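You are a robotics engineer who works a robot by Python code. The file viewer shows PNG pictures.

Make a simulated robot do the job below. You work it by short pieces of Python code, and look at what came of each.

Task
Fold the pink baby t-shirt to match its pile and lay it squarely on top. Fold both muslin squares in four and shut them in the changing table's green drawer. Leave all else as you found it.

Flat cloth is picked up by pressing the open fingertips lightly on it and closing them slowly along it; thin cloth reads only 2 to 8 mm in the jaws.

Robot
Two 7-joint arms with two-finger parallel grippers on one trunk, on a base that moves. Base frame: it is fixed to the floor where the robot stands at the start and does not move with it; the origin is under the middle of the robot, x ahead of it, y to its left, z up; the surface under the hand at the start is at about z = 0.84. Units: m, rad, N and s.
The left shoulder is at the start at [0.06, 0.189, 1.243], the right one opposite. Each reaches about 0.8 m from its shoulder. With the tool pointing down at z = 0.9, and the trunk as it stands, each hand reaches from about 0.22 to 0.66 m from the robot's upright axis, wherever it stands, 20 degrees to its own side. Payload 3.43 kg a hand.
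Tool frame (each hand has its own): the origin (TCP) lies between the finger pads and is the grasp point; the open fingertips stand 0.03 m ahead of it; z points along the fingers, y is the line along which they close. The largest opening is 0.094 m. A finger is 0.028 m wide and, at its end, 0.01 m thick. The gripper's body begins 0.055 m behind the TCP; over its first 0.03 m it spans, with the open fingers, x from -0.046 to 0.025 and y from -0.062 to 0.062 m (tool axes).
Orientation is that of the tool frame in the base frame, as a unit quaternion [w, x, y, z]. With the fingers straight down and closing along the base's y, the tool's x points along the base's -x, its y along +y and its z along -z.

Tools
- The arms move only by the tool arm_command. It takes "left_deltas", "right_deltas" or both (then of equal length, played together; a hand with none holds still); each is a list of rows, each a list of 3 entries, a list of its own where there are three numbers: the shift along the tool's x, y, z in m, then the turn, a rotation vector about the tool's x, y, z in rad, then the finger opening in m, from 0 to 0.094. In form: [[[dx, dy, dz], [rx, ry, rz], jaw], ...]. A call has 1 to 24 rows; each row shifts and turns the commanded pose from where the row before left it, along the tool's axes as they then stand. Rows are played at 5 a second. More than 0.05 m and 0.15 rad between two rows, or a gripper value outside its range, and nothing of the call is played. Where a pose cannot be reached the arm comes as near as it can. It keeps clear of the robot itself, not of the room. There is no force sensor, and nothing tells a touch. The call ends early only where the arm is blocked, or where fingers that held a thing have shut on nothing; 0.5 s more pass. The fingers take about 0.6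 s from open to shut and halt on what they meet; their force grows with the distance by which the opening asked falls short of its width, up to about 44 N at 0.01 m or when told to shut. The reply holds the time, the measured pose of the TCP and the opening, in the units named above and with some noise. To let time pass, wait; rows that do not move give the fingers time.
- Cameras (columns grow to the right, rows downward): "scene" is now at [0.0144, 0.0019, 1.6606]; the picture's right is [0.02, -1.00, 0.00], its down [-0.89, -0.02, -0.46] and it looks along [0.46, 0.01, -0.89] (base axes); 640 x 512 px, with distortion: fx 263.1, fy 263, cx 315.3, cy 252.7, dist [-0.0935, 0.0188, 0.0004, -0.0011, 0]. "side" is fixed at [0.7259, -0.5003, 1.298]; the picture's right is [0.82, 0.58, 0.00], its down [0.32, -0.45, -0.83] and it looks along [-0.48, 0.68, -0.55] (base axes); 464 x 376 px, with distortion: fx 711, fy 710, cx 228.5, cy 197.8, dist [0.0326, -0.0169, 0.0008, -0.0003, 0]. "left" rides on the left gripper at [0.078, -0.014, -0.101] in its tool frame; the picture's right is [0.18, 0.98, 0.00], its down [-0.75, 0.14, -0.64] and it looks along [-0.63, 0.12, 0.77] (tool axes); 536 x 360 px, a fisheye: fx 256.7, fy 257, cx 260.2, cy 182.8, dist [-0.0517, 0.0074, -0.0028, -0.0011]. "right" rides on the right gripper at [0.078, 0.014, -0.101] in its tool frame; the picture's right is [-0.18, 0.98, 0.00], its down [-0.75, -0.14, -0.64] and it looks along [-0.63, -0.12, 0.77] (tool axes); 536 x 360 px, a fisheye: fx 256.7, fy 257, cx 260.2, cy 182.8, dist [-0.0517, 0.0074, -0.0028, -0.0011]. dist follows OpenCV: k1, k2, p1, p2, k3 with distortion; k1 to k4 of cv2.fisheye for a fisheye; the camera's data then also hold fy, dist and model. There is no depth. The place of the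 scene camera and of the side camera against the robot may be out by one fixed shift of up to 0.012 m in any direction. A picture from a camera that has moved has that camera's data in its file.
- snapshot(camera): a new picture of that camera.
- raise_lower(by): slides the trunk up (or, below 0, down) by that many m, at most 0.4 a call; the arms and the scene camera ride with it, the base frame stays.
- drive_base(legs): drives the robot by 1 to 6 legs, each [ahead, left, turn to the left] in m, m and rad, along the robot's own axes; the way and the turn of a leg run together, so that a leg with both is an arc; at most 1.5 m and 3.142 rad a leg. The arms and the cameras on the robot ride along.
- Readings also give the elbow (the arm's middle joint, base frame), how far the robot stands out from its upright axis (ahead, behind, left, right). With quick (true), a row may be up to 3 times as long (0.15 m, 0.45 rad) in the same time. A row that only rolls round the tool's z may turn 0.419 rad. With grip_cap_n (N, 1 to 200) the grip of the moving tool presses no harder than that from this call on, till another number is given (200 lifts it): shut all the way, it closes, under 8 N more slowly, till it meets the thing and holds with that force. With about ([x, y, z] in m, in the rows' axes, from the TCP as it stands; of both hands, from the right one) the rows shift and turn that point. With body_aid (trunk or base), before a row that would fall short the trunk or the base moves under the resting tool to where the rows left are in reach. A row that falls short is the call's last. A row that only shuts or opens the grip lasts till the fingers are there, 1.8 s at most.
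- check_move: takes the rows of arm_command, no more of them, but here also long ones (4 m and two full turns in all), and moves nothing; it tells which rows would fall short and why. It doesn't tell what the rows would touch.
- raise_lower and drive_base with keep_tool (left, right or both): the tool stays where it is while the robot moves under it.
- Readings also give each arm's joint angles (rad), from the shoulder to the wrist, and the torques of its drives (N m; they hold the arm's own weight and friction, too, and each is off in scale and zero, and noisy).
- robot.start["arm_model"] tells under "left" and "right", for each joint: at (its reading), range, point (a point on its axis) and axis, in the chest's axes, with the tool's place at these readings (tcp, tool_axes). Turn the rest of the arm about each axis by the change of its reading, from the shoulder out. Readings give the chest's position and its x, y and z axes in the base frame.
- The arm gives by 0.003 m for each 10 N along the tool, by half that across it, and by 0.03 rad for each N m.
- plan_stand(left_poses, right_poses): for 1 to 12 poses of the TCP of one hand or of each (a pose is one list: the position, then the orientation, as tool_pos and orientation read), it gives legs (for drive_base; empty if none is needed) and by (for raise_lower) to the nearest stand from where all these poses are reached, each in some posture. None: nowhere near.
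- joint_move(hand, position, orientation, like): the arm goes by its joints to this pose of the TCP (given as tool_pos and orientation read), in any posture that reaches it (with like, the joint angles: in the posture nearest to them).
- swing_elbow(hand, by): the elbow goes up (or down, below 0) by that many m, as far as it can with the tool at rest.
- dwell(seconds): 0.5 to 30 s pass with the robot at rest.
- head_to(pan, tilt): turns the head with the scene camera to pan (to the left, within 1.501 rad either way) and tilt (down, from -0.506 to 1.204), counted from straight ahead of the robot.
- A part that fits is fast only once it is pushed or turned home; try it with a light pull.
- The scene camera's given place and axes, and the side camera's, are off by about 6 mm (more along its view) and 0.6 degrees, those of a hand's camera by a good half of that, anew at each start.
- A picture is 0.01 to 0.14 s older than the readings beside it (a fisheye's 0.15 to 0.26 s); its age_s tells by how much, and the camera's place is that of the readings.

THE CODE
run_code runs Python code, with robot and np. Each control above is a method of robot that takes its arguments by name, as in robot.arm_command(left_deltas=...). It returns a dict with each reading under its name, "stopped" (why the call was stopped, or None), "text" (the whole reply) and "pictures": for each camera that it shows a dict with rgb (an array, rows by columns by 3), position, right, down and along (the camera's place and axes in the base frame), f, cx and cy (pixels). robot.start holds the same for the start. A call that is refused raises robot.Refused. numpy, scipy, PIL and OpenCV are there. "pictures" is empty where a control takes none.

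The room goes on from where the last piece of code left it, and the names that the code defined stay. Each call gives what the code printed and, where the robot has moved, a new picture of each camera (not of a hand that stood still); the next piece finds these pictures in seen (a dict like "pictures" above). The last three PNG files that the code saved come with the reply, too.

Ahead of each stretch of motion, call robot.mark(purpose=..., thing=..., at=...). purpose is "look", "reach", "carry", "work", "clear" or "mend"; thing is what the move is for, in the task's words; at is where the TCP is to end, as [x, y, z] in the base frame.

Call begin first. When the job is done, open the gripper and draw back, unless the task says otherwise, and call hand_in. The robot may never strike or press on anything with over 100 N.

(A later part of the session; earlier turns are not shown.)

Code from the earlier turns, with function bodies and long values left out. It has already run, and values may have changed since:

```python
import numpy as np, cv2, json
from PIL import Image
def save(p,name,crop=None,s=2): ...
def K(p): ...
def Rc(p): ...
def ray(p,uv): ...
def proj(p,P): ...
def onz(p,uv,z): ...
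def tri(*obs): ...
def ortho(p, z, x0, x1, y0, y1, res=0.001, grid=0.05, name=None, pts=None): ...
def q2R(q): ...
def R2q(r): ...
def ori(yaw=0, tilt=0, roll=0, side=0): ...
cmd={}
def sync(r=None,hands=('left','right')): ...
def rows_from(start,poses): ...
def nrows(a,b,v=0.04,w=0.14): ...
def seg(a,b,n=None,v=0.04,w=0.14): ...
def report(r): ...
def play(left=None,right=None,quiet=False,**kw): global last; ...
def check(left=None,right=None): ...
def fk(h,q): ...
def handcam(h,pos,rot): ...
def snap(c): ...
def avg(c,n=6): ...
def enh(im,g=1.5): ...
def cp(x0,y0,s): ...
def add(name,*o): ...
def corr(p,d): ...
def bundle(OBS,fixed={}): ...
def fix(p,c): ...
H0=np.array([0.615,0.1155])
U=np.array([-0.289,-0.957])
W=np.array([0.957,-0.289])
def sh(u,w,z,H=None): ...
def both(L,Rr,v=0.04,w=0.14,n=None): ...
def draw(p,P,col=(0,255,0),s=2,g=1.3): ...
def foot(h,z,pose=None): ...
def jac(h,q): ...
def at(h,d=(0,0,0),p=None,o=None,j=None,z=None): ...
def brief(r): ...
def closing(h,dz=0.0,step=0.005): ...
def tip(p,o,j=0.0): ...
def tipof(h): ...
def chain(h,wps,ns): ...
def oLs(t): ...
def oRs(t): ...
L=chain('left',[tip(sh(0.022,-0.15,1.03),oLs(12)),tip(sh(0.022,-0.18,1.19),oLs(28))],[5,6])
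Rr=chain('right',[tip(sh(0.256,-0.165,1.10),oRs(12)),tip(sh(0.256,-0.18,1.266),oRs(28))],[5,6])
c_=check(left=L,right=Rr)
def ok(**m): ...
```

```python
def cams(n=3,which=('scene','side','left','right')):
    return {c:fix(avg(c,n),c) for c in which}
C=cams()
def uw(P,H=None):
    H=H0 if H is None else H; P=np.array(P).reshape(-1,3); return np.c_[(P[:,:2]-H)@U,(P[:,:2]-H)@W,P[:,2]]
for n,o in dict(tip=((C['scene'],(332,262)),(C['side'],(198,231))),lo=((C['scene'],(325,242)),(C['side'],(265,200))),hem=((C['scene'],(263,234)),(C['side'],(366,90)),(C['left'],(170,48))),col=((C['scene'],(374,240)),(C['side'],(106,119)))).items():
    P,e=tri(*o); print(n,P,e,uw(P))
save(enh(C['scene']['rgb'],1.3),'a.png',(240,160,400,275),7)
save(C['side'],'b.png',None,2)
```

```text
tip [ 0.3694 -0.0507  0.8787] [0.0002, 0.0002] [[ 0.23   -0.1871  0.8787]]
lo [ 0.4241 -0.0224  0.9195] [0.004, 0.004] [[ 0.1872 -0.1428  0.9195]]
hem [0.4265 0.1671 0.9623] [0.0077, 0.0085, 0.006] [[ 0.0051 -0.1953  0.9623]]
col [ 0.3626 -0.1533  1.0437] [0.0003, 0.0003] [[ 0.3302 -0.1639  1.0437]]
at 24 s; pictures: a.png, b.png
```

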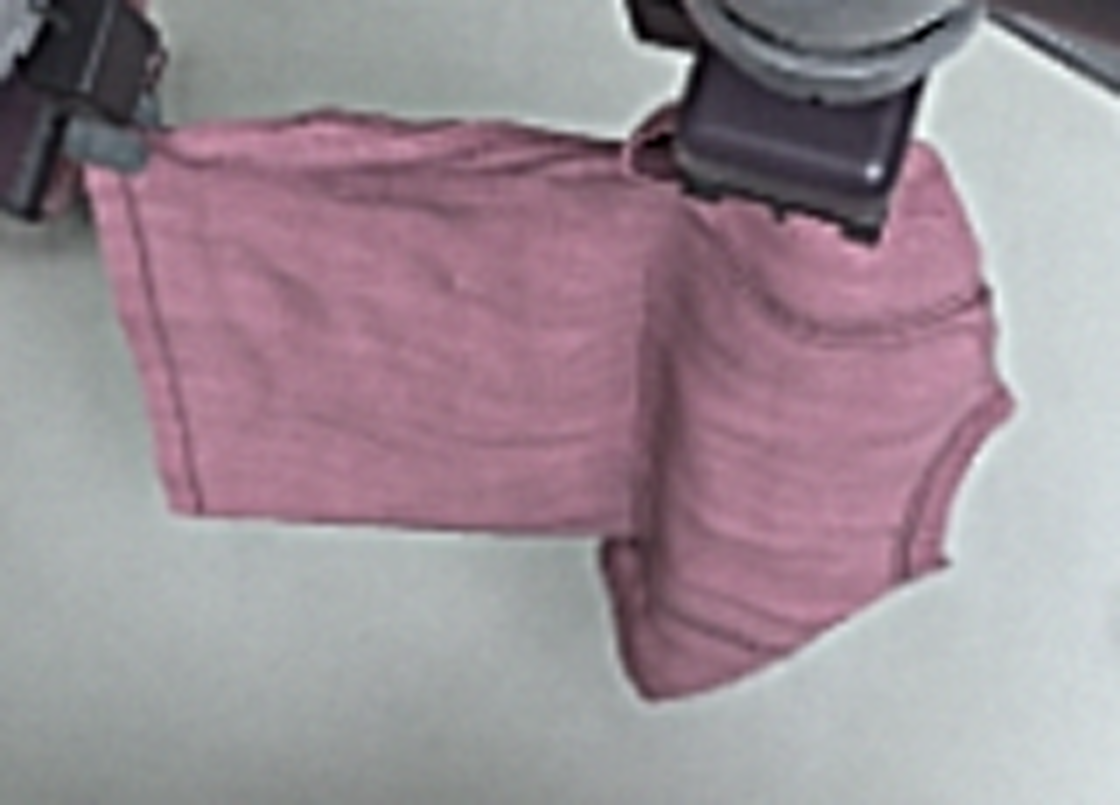

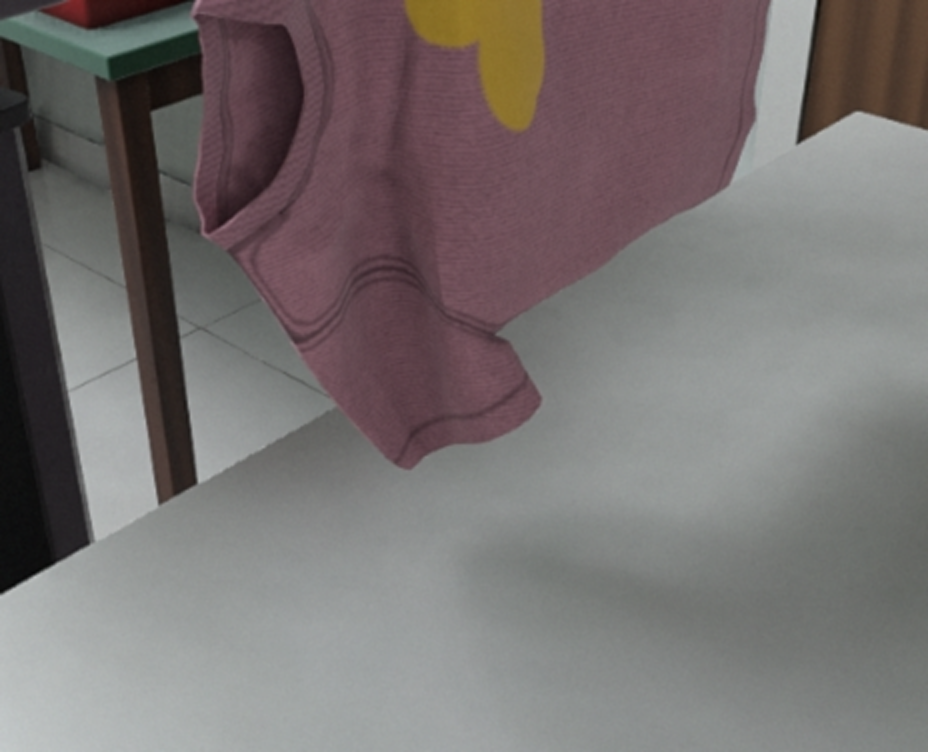

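```python
def pair(wps,ns,dz=0.0765,uL=0.020,uR=0.257):
    L=chain('left',[tip(sh(uL,w,z-dz),oLs(t)) for w,z,t in wps],ns)
    Rr=chain('right',[tip(sh(uR,w,z),oRs(t)) for w,z,t in wps],ns)
    return dict(left=L,right=Rr)
m=pair([(-0.215,1.25,28),(-0.21,1.238,28),(-0.16,1.208,28),(-0.085,1.135,28)],[2,1,3,5])
if ok(**m):
    robot.mark(purpose='work',thing='pink baby t-shirt',at=m['right'][-1][0].tolist())
    r=play(**m)
    C=cams(2,('scene','side'))
    save(enh(C['scene']['rgb'],1.3),'a.png',(240,160,400,290),6)
```

```text
every row is in reach
left [0.5144 0.1251 1.0856] err [0.     0.0001 0.0006] rot 0.002 gap 0.0033 q [-0.1   0.23  0.68  1.65  0.72  0.14 -2.46] tau [  1.1 -12.4  -9.1  -3.1   0.2  -0.4   0. ]
right [ 0.4464 -0.1013  1.1623] err [0.0005 0.0005 0.0008] rot 0.003 gap 0.0034 q [-0.38  0.06  0.42  1.96 -0.82  0.41 -0.19] tau [-0.5 -8.  -8.3 -4.6 -0.5 -0.1  0. ]
t 27.0 base [-0.0004, -0.0025, 0.0] chest z 1.2477 stopped None
at 27 s; pictures: scene, right, left, side, a.png
```

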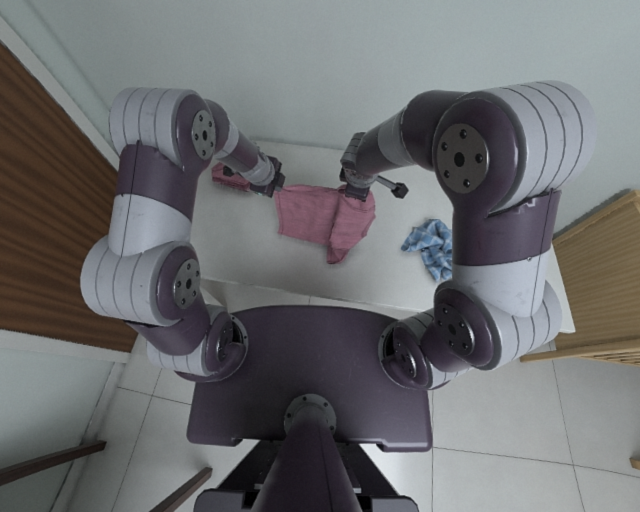

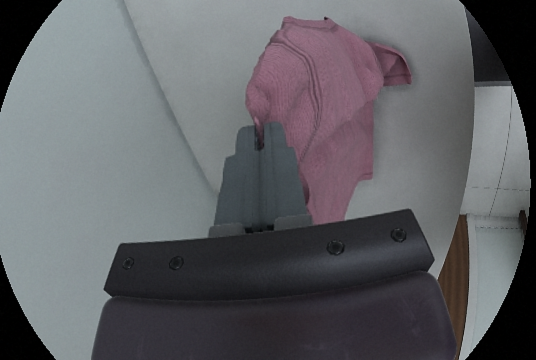

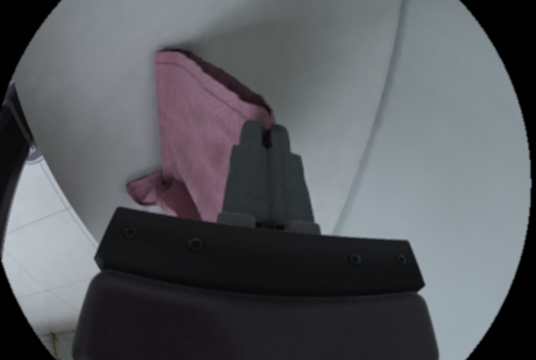

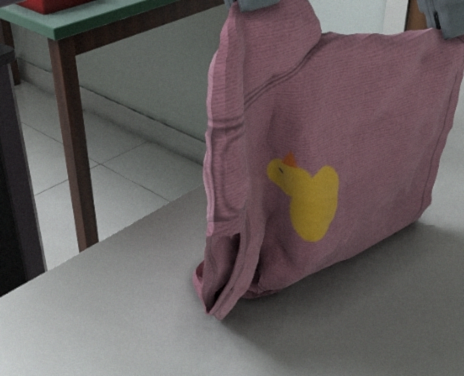

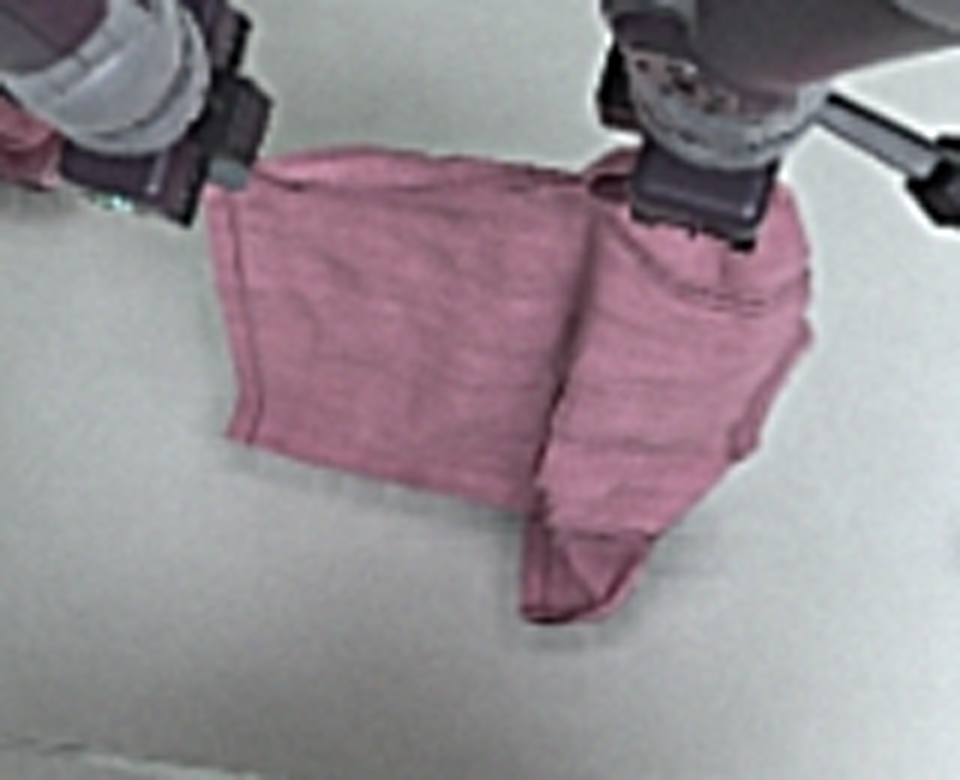

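```python
m=pair([(0.0,1.065,28),(0.055,1.01,30)],[5,3],uL=0.019,uR=0.259)
if ok(**m):
    robot.mark(purpose='work',thing='pink baby t-shirt',at=m['right'][-1][0].tolist())
    r=play(**m)
    C=cams(2,('scene','side'))
    save(enh(C['scene']['rgb'],1.3),'a.png',(240,160,400,290),6)
```

```text
every row is in reach
left [0.6468 0.0858 0.9611] err [-0.001   0.      0.0016] rot 0.005 gap 0.0033 q [-0.15  1.02  0.34  1.12  0.49  0.16 -2.18] tau [  1.2 -17.2 -10.1  -3.1   0.1  -0.5   0.1]
right [ 0.5774 -0.1435  1.037 ] err [-0.001   0.0004  0.001 ] rot 0.004 gap 0.0034 q [-0.18  0.56  0.56  1.42 -1.09  0.26 -0.08] tau [ -0.4 -13.2 -10.2  -3.9  -0.3   0.1  -0. ]
t 30.3 base [-0.0004, -0.0025, 0.0] chest z 1.2478 stopped None
at 31 s; pictures: scene, right, left, side, a.png
```

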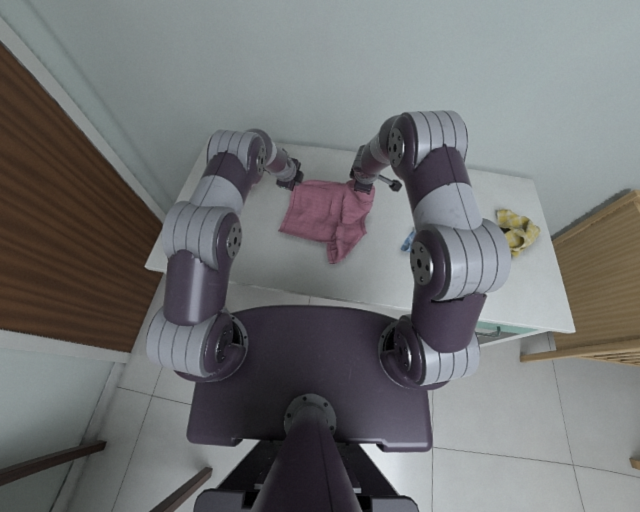

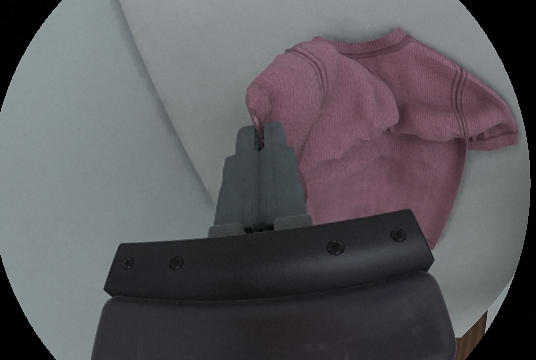

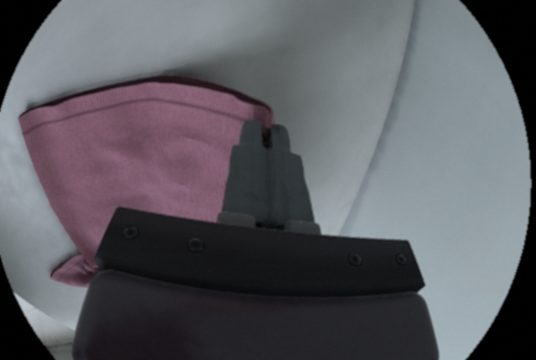

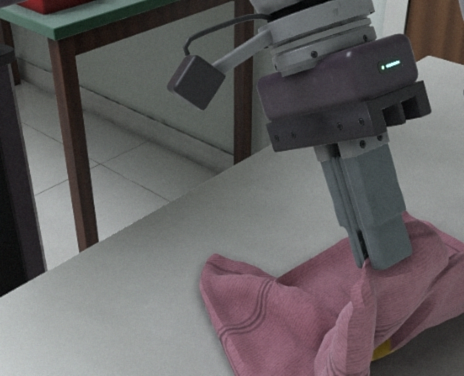

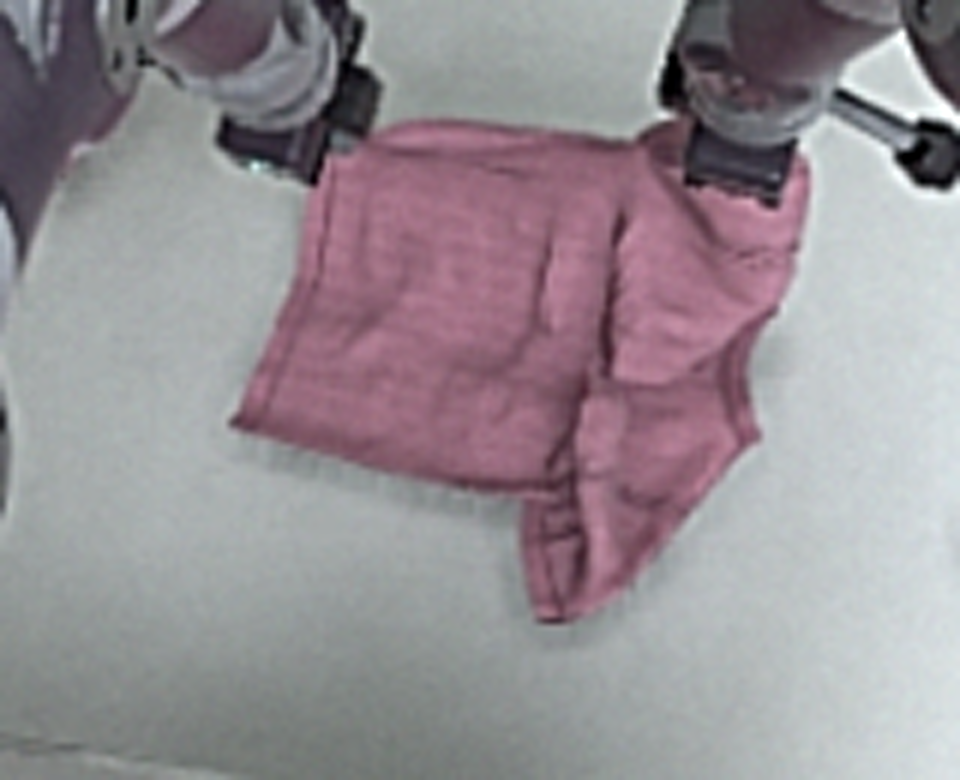

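```python
L=chain('left',[tip(sh(0.018,0.10,0.895),oLs(33)),tip(sh(0.018,0.125,0.868),oLs(35))],[3,4])
Rr=chain('right',[tip(sh(0.261,0.125,0.955),oRs(33)),tip(sh(0.262,0.195,0.885),oRs(35))],[3,4])
m=dict(left=L,right=Rr)
if ok(**m):
    robot.mark(purpose='work',thing='pink baby t-shirt',at=m['right'][-1][0].tolist())
    r=play(**m)
    C=cams(3)
    ortho(C['scene'],0.85,0.27,0.85,-0.35,0.25,0.0006,0.05,'a.png')
    save(C['side'],'b.png',None,2)
```

```text
every row is in reach
left [0.7114 0.0671 0.8929] err [-0.0016 -0.      0.0003] rot 0.007 gap 0.0033 q [-0.16  1.53  0.08  0.68  0.3   0.26 -1.97] tau [  1.8 -19.  -11.   -3.9   0.2  -0.6   0.1]
right [ 0.7083 -0.1862  0.9108] err [-0.0011  0.0004  0.0012] rot 0.002 gap 0.0034 q [-0.07  1.42  0.09  0.85 -0.79  0.29 -0.5 ] tau [ -0.1 -17.7 -11.1  -4.8  -0.3  -0.1  -0. ]
t 33.2 base [-0.0004, -0.0025, 0.0] chest z 1.2476 stopped None
at 33 s; pictures: scene, right, left, side, a.png, b.png
```

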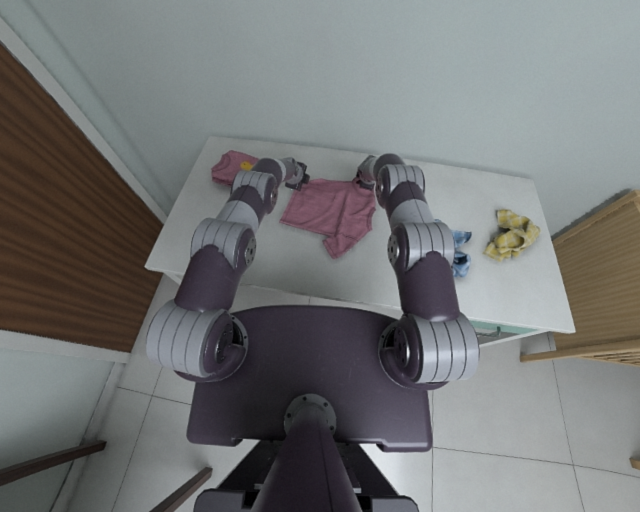

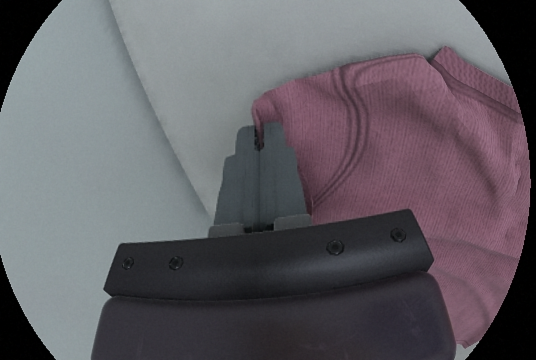

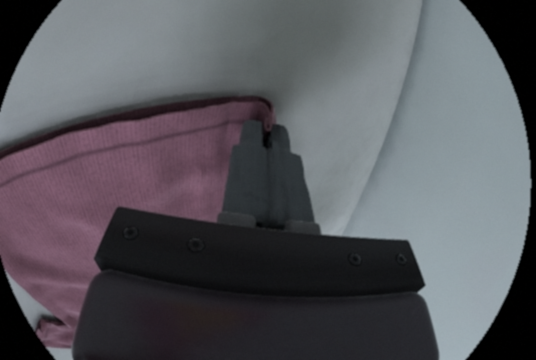

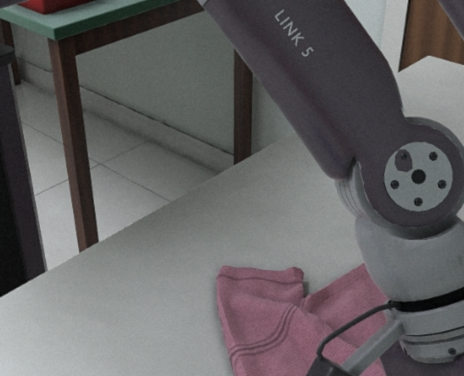

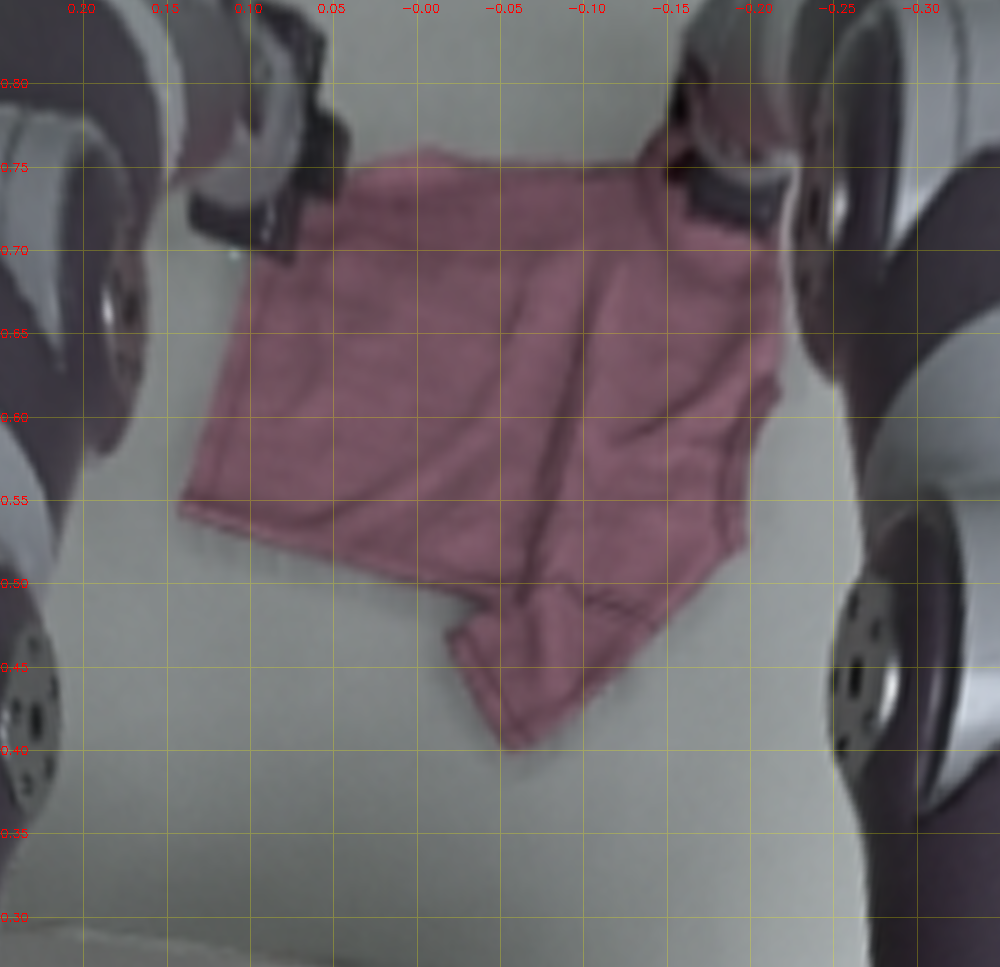

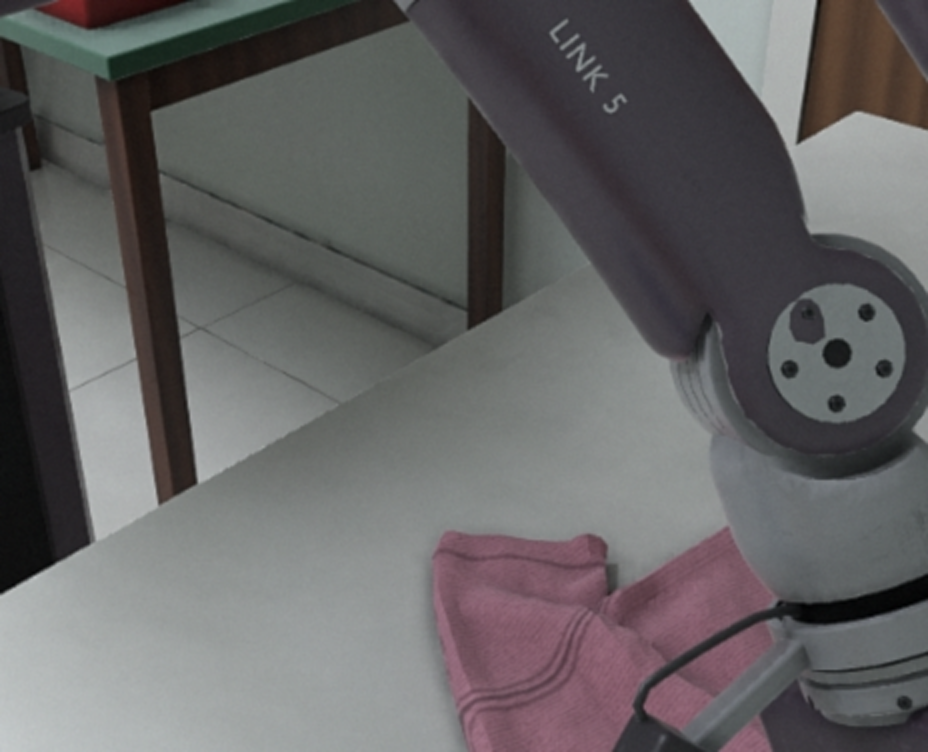

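```python
L=chain('left',[tip(sh(0.018,0.12,0.878),oLs(37)),tip(sh(0.018,0.108,0.882),oLs(40)),tip(sh(0.018,0.097,0.876),oLs(43)),tip(sh(0.018,0.088,0.868),oLs(46))],[3,3,3,3])
Rr=chain('right',[tip(sh(0.26,0.16,0.935),oRs(37)),tip(sh(0.258,0.105,0.952),oRs(40)),tip(sh(0.256,0.052,0.925),oRs(43)),tip(sh(0.254,0.025,0.883),oRs(46))],[3,3,3,3])
m=dict(left=L,right=Rr)
def drawuw(im,x1,y1,res,lines,H=None,col=(0,255,0)):
    for (a,b) in lines:
        A=sh(*a,0,H);B=sh(*b,0,H)
        cv2.line(im,(int((y1-A[1])/res),int((x1-A[0])/res)),(int((y1-B[1])/res),int((x1-B[0])/res)),col,1)
    return im
def view(name='a.png',wc=0.052,z=0.853,cam='scene',box=(0.30,0.82,-0.32,0.25),res=0.0006):
    p=dict(C[cam]); p['rgb']=enh(p['rgb'],1.3)
    im=ortho(p,z,*box,res,0.05)
    drawuw(im,box[1],box[3],res,[((0,wc-.0725),(.357,wc-.0725)),((0,wc+.0725),(.357,wc+.0725)),((0,wc-.0725),(0,wc+.0725)),((.357,wc-.0725),(.357,wc+.0725))])
    Image.fromarray(im).save(name)
if ok(**m):
    robot.mark(purpose='work',thing='pink baby t-shirt',at=m['right'][-1][0].tolist())
    r=play(**m)
    C=cams(3); view()
```

```text
every row is in reach
left [0.6724 0.079  0.8892] err [-0.001  -0.0001  0.0004] rot 0.006 gap 0.0033 q [-0.14  1.15  1.09  0.06  1.23  0.12 -2.9 ] tau [  1.  -17.   -8.7  -4.6   0.3  -0.2  -0. ]
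right [ 0.5433 -0.1281  0.9044] err [-0.0016  0.0005  0.0006] rot 0.003 gap 0.0033 q [-0.3   0.55  1.53  0.61 -2.1   0.48  1.02] tau [ -0.6 -11.8  -8.4  -3.8  -0.4   0.8   0. ]
t 36.9 base [-0.0004, -0.0025, 0.0] chest z 1.2467 stopped None
at 38 s; pictures: scene, right, left, side, a.png
```

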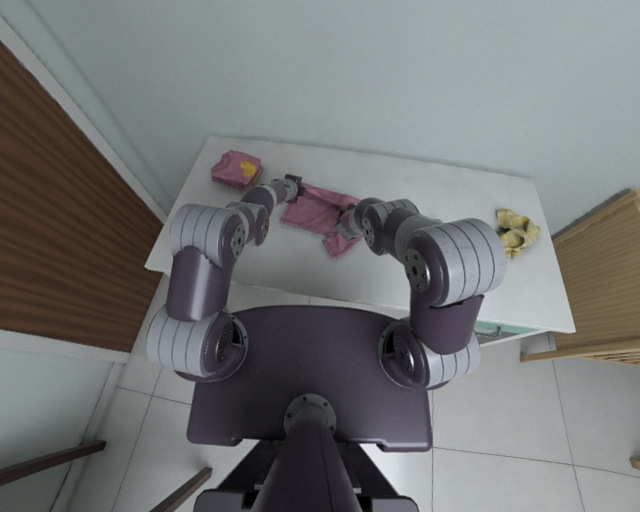

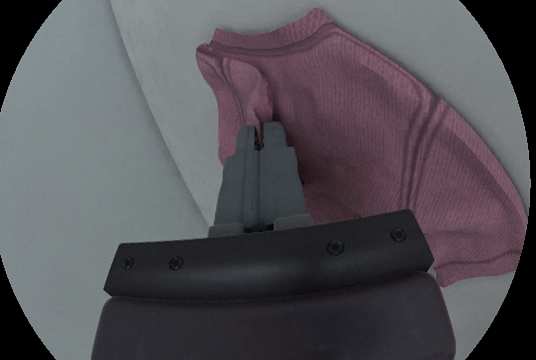

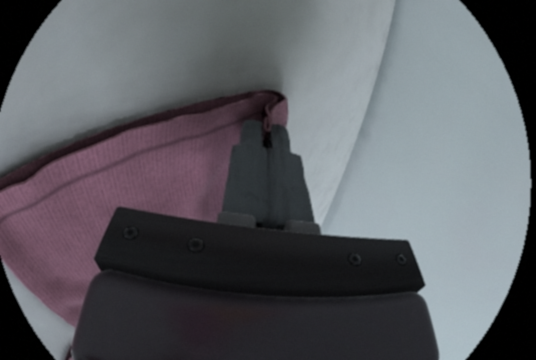

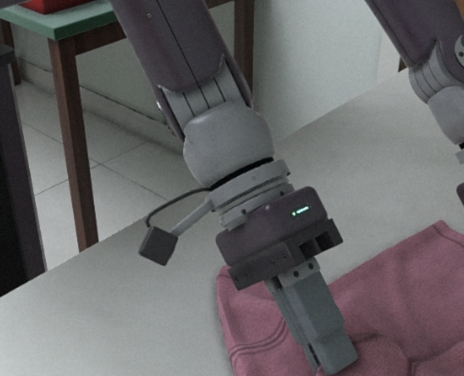

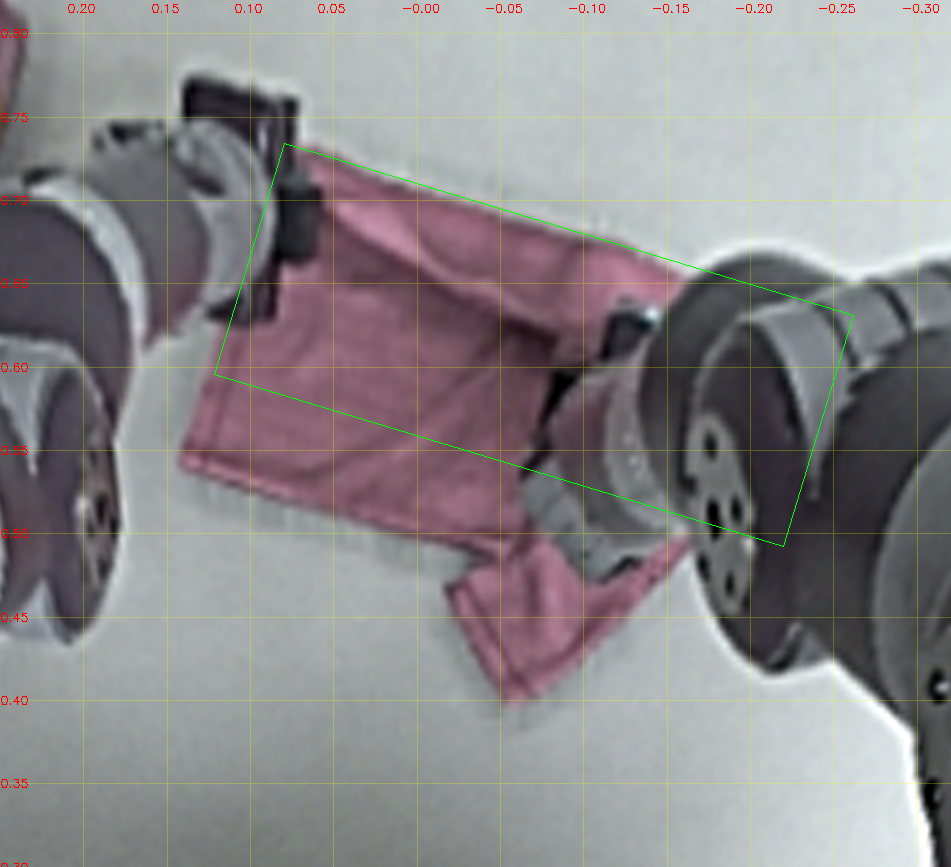

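```python
L=chain('left',[tip(sh(0.018,0.074,0.860),oLs(46)),tip(sh(0.018,0.074,0.862),oLs(46),0.016),tip(sh(0.018,0.072,0.865),oLs(46),0.02)],[3,1,2])
Rr=chain('right',[tip(sh(0.254,0.02,0.872),oRs(46)),tip(sh(0.254,0.02,0.874),oRs(46),0.016),tip(sh(0.254,0.018,0.877),oRs(46),0.02)],[3,1,2])
robot.mark(purpose='work',thing='pink baby t-shirt',at=Rr[-1][0].tolist())
r=play(left=L,right=Rr,quiet=True)
L=chain('left',[tip(sh(0.018,0.04,0.885),oLs(42),0.02),tip(sh(0.0,-0.04,0.94),oLs(10),0.04)],[3,5])
Rr=chain('right',[tip(sh(0.254,-0.015,0.90),oRs(42),0.02),tip(sh(0.27,-0.10,0.94),oRs(10),0.04)],[3,5])
m=dict(left=L,right=Rr)
if ok(**m):
    robot.mark(purpose='clear',thing='pink baby t-shirt',at=m['right'][-1][0].tolist())
    r=play(**m)
    C=cams(3); view(); view('b.png',cam='right'); view('c.png',cam='left')
```

```text
every row is in reach
left [0.5703 0.1282 0.9703] err [-0.0014 -0.0004  0.0008] rot 0.008 gap 0.04 q [-0.1   1.    0.12  1.4   0.09  0.44 -1.84] tau [  1.4 -17.3  -9.3  -2.4   0.3  -0.2   0. ]
right [ 0.435  -0.1126  0.9704] err [-0.0013 -0.0001  0.0009] rot 0.005 gap 0.04 q [-0.25  0.83  0.07  2.05 -1.08  0.1   0.04] tau [ -0.6 -12.8  -7.6  -1.8  -0.2   0.1   0. ]
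t 43.1 base [-0.0004, -0.0025, 0.0] chest z 1.2513 stopped None
at 43 s; pictures: scene, right, left, side, a.png, b.png, c.png
```

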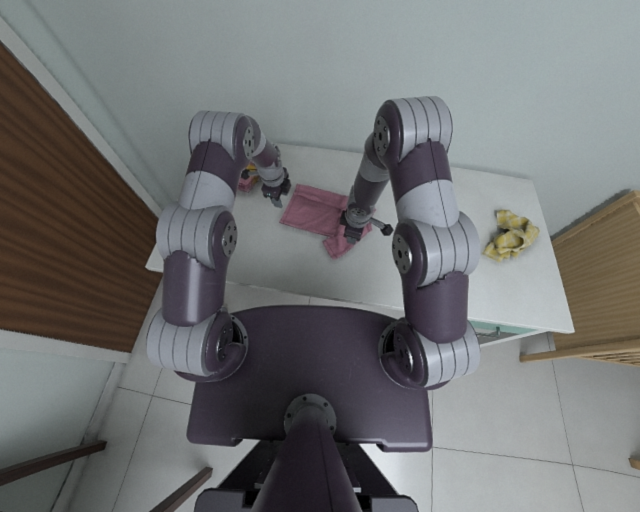

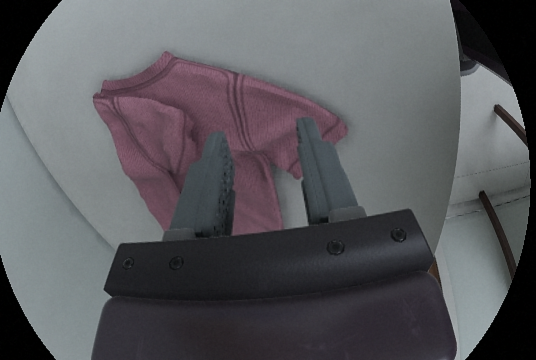

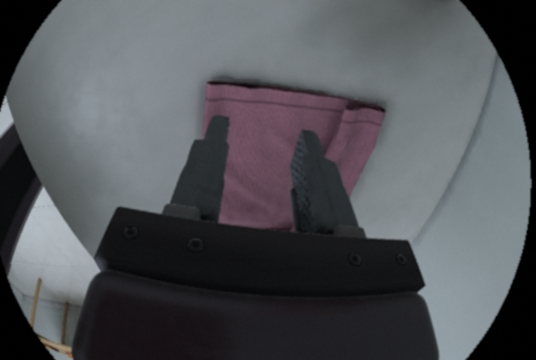

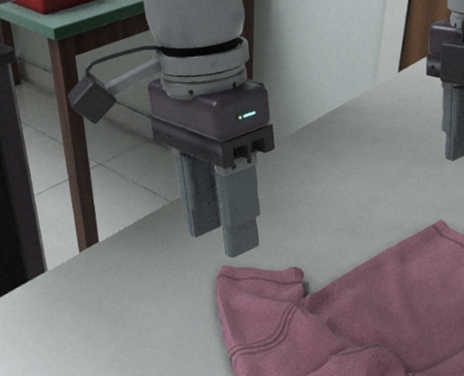

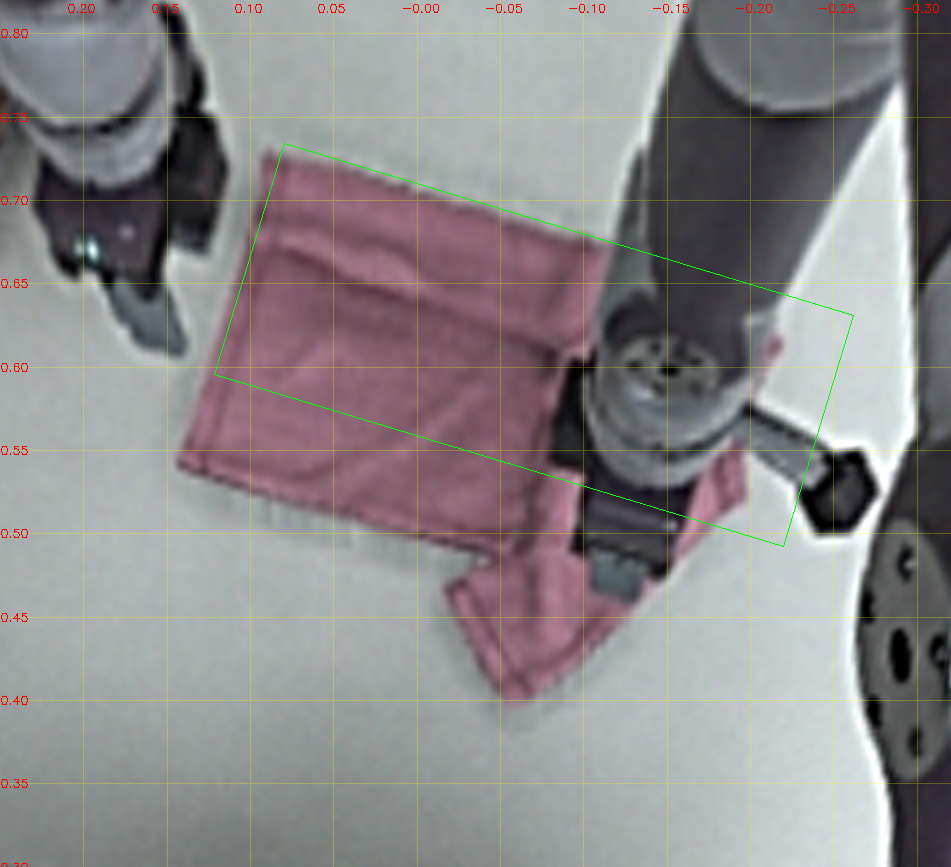

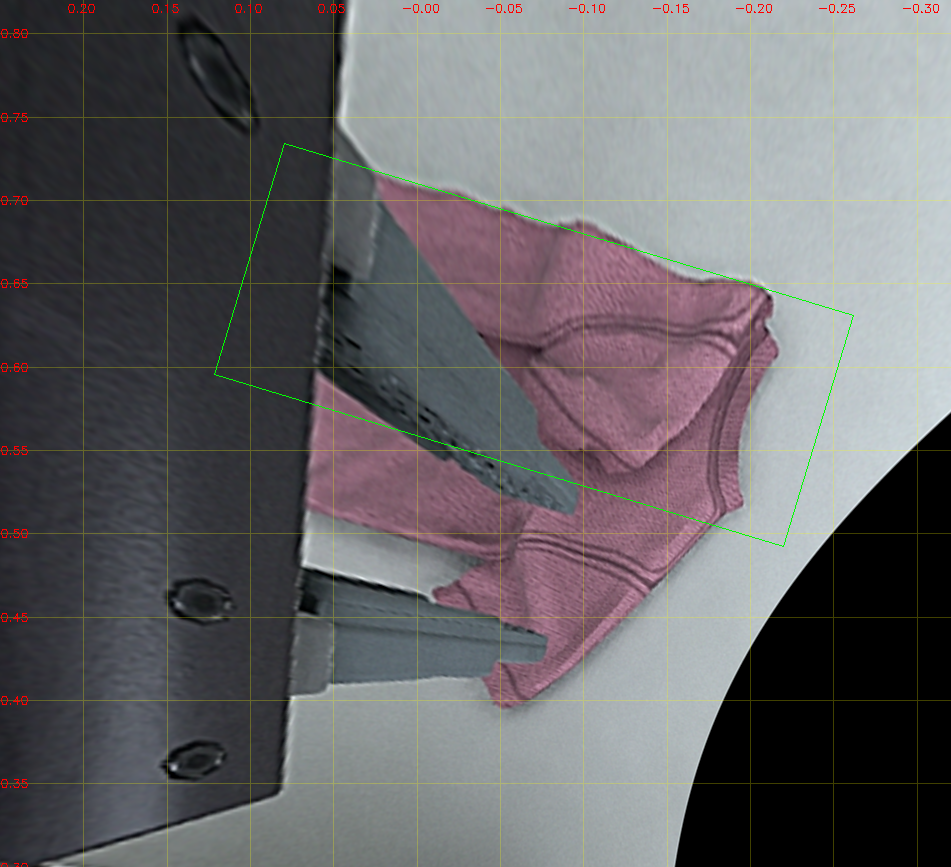

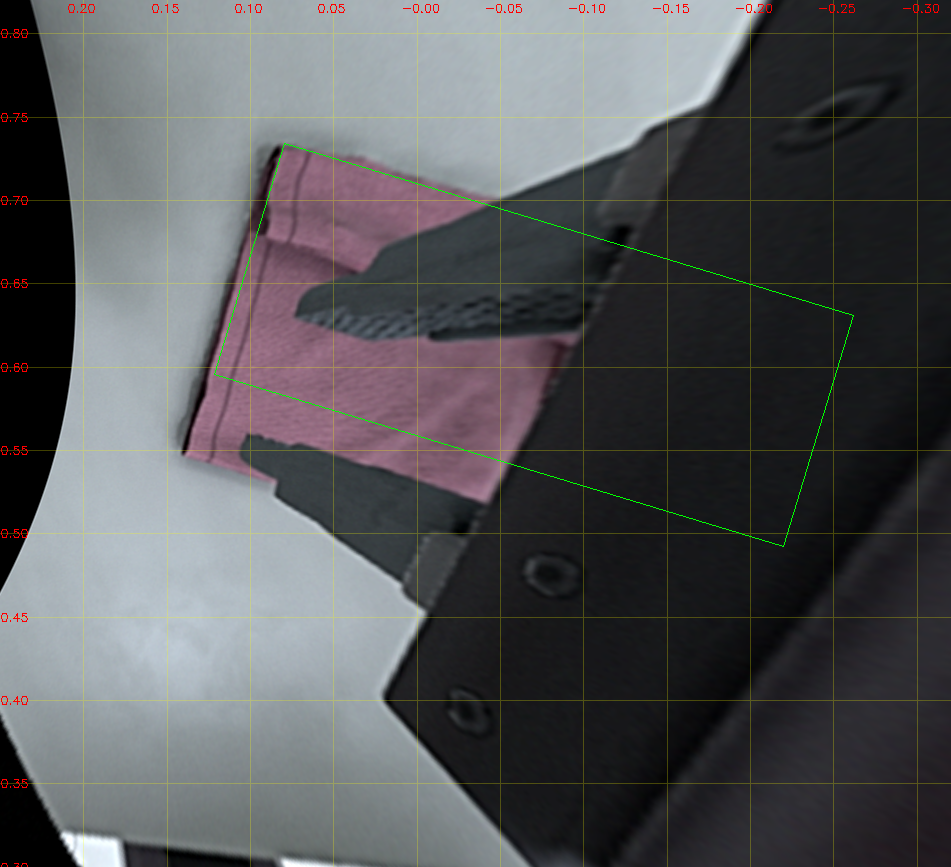

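```python
L=chain('left',[tip(sh(0.017,-0.0595,0.865),oLs(0),0.036),tip(sh(0.017,-0.0595,0.8422),oLs(0),0.036)],[6,3])
Rr=chain('right',[tip(sh(0.283,0.047,0.88),oRs(1.2),0.094),tip(sh(0.283,0.047,0.8445),oRs(1.2),0.094)],[5,4])
m=dict(left=L,right=Rr)
if ok(**m):
    robot.mark(purpose='reach',thing='pink baby t-shirt',at=m['right'][-1][0].tolist())
    r=play(**m)
    save(fix(avg('right',2),'right'),'c.png',None,2)
    Rr=chain('right',[tip(sh(0.321,0.047,0.8445),oRs(1.2),0.094)],[6])
    robot.mark(purpose='work',thing='pink baby t-shirt',at=Rr[-1][0].tolist())
    r=play(right=Rr)
    C=cams(3); view(); view('b.png',cam='right')
```

```text
every row is in reach
left [0.5521 0.1161 0.8743] err [-0.001  -0.0003  0.0021] rot 0.003 gap 0.037 q [-0.15  1.31  0.1   1.14 -0.    0.59 -1.72] tau [  0.6 -15.9  -8.4  -2.    0.2   0.2   0.1]
right [ 0.5765 -0.1689  0.877 ] err [-0.0011 -0.0002  0.0025] rot 0.002 gap 0.094 q [-0.04  1.51 -0.26  1.25 -0.01  0.62 -1.23] tau [ -0.9 -14.3  -8.   -3.1  -0.1  -0.1   0. ]
t 45.3 base [-0.0004, -0.0025, 0.0] chest z 1.2516 stopped None
left [0.5524 0.1159 0.8742] err [-0.0007 -0.0005  0.002 ] rot 0.004 gap 0.037 q [-0.15  1.31  0.1   1.14  0.    0.59 -1.72] tau [  1.8 -15.7  -8.2  -1.9   0.1  -0.    0.1]
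right [ 0.566  -0.204   0.8769] err [-0.0006  0.0011  0.0024] rot 0.004 gap 0.094 q [ 0.03  1.47 -0.24  1.32 -0.    0.57 -1.3 ] tau [  1.  -14.3  -7.7  -2.4  -0.6   0.2   0. ]
t 46.9 base [-0.0004, -0.0025, 0.0] chest z 1.2514 stopped None
at 47 s; pictures: scene, right, left, side, c.png, a.png, b.png
```

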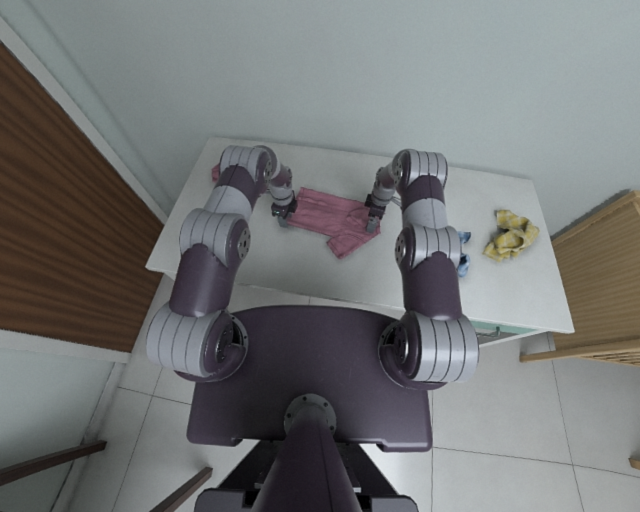

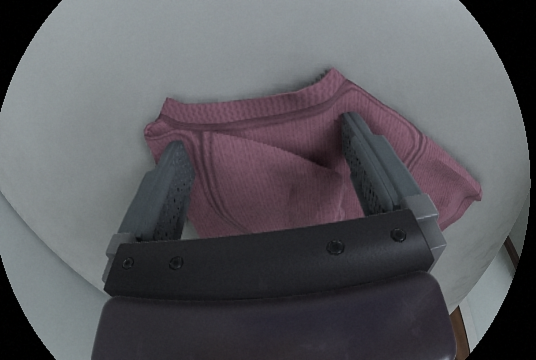

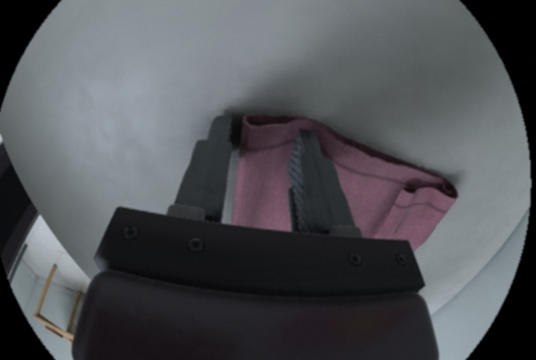

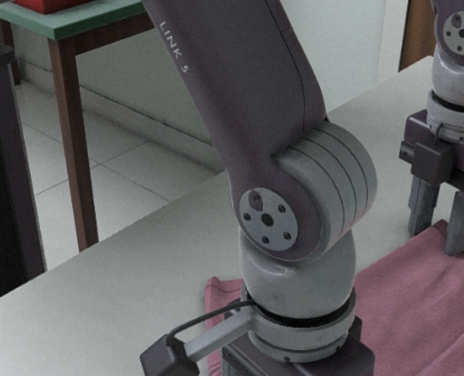

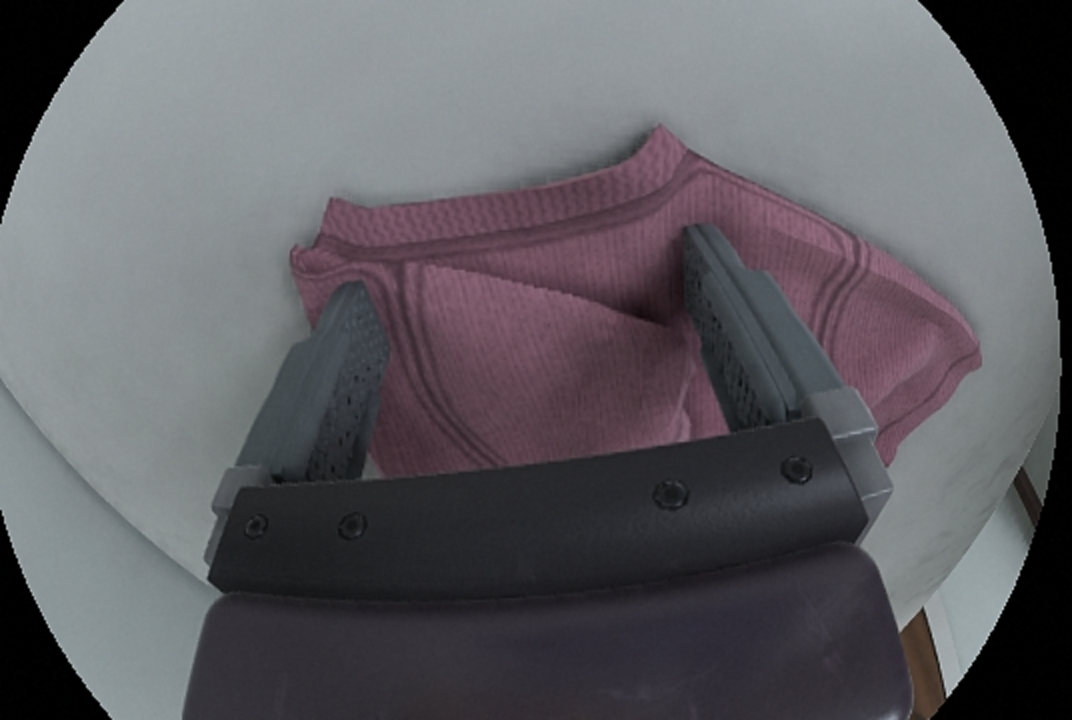

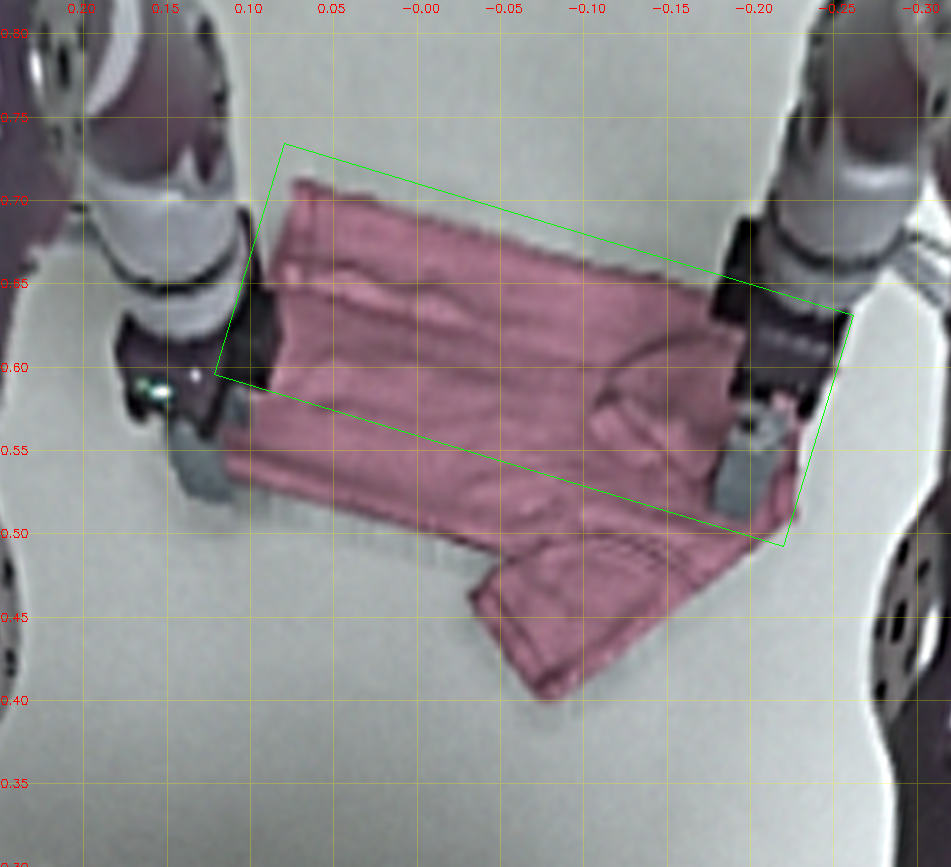

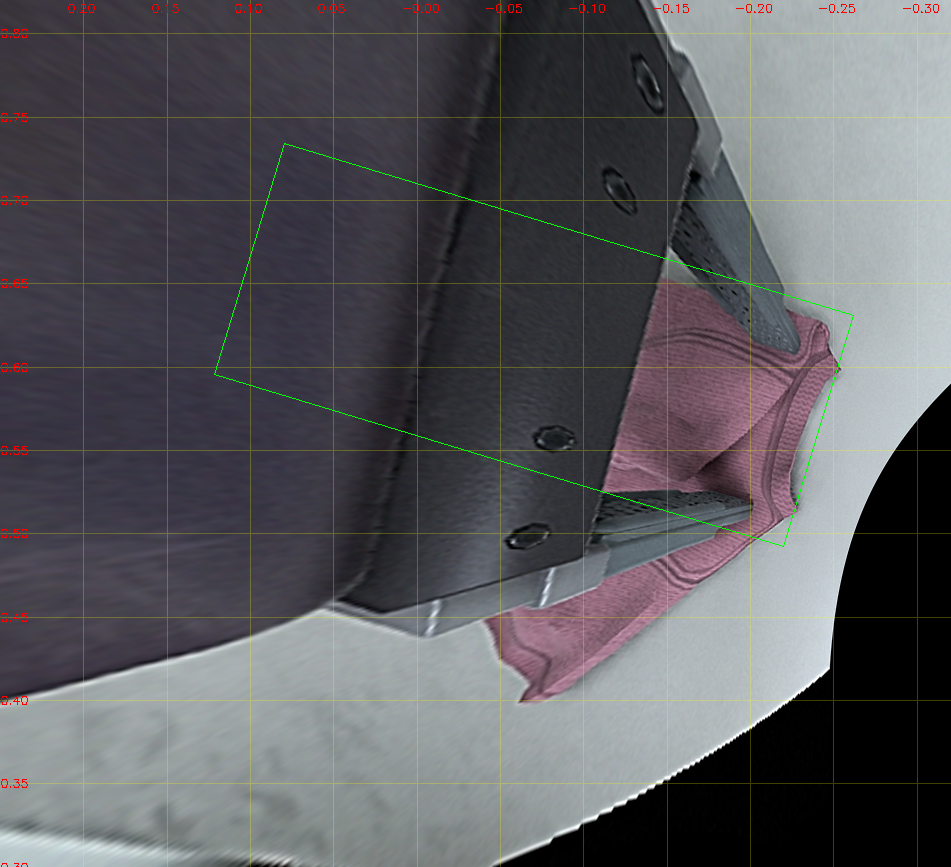

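```python
Rr=chain('right',[tip(sh(0.317,0.047,0.862),oRs(1),0.094),tip(sh(0.30,0.0,0.885),oRs(0),0.07),tip(sh(0.243,-0.128,0.88),oRs(0),0.036)],[2,2,4])
robot.mark(purpose='reach',thing='pink baby t-shirt',at=Rr[-1][0].tolist())
r=play(right=Rr)
C=cams(3); view(); view('b.png',cam='right')
Image.fromarray(draw(C['right'],foot('right',0.847))).save('c.png')
```

```text
left [0.5526 0.1161 0.8741] err [-0.0005 -0.0003  0.0019] rot 0.004 gap 0.037 q [-0.15  1.31  0.1   1.14  0.    0.59 -1.72] tau [  1.6 -16.4  -7.9  -1.3   0.2  -0.    0.1]
right [ 0.421  -0.0797  0.9103] err [-0.0013  0.0004  0.0003] rot 0.005 gap 0.0363 q [-0.3   1.08 -0.05  1.94 -0.04  0.17 -0.94] tau [ -0.5 -13.6  -7.6  -1.7  -0.    0.1  -0. ]
t 49.5 base [-0.0004, -0.0025, 0.0] chest z 1.2513 stopped None
at 50 s; pictures: scene, right, side, a.png, b.png, c.png
```

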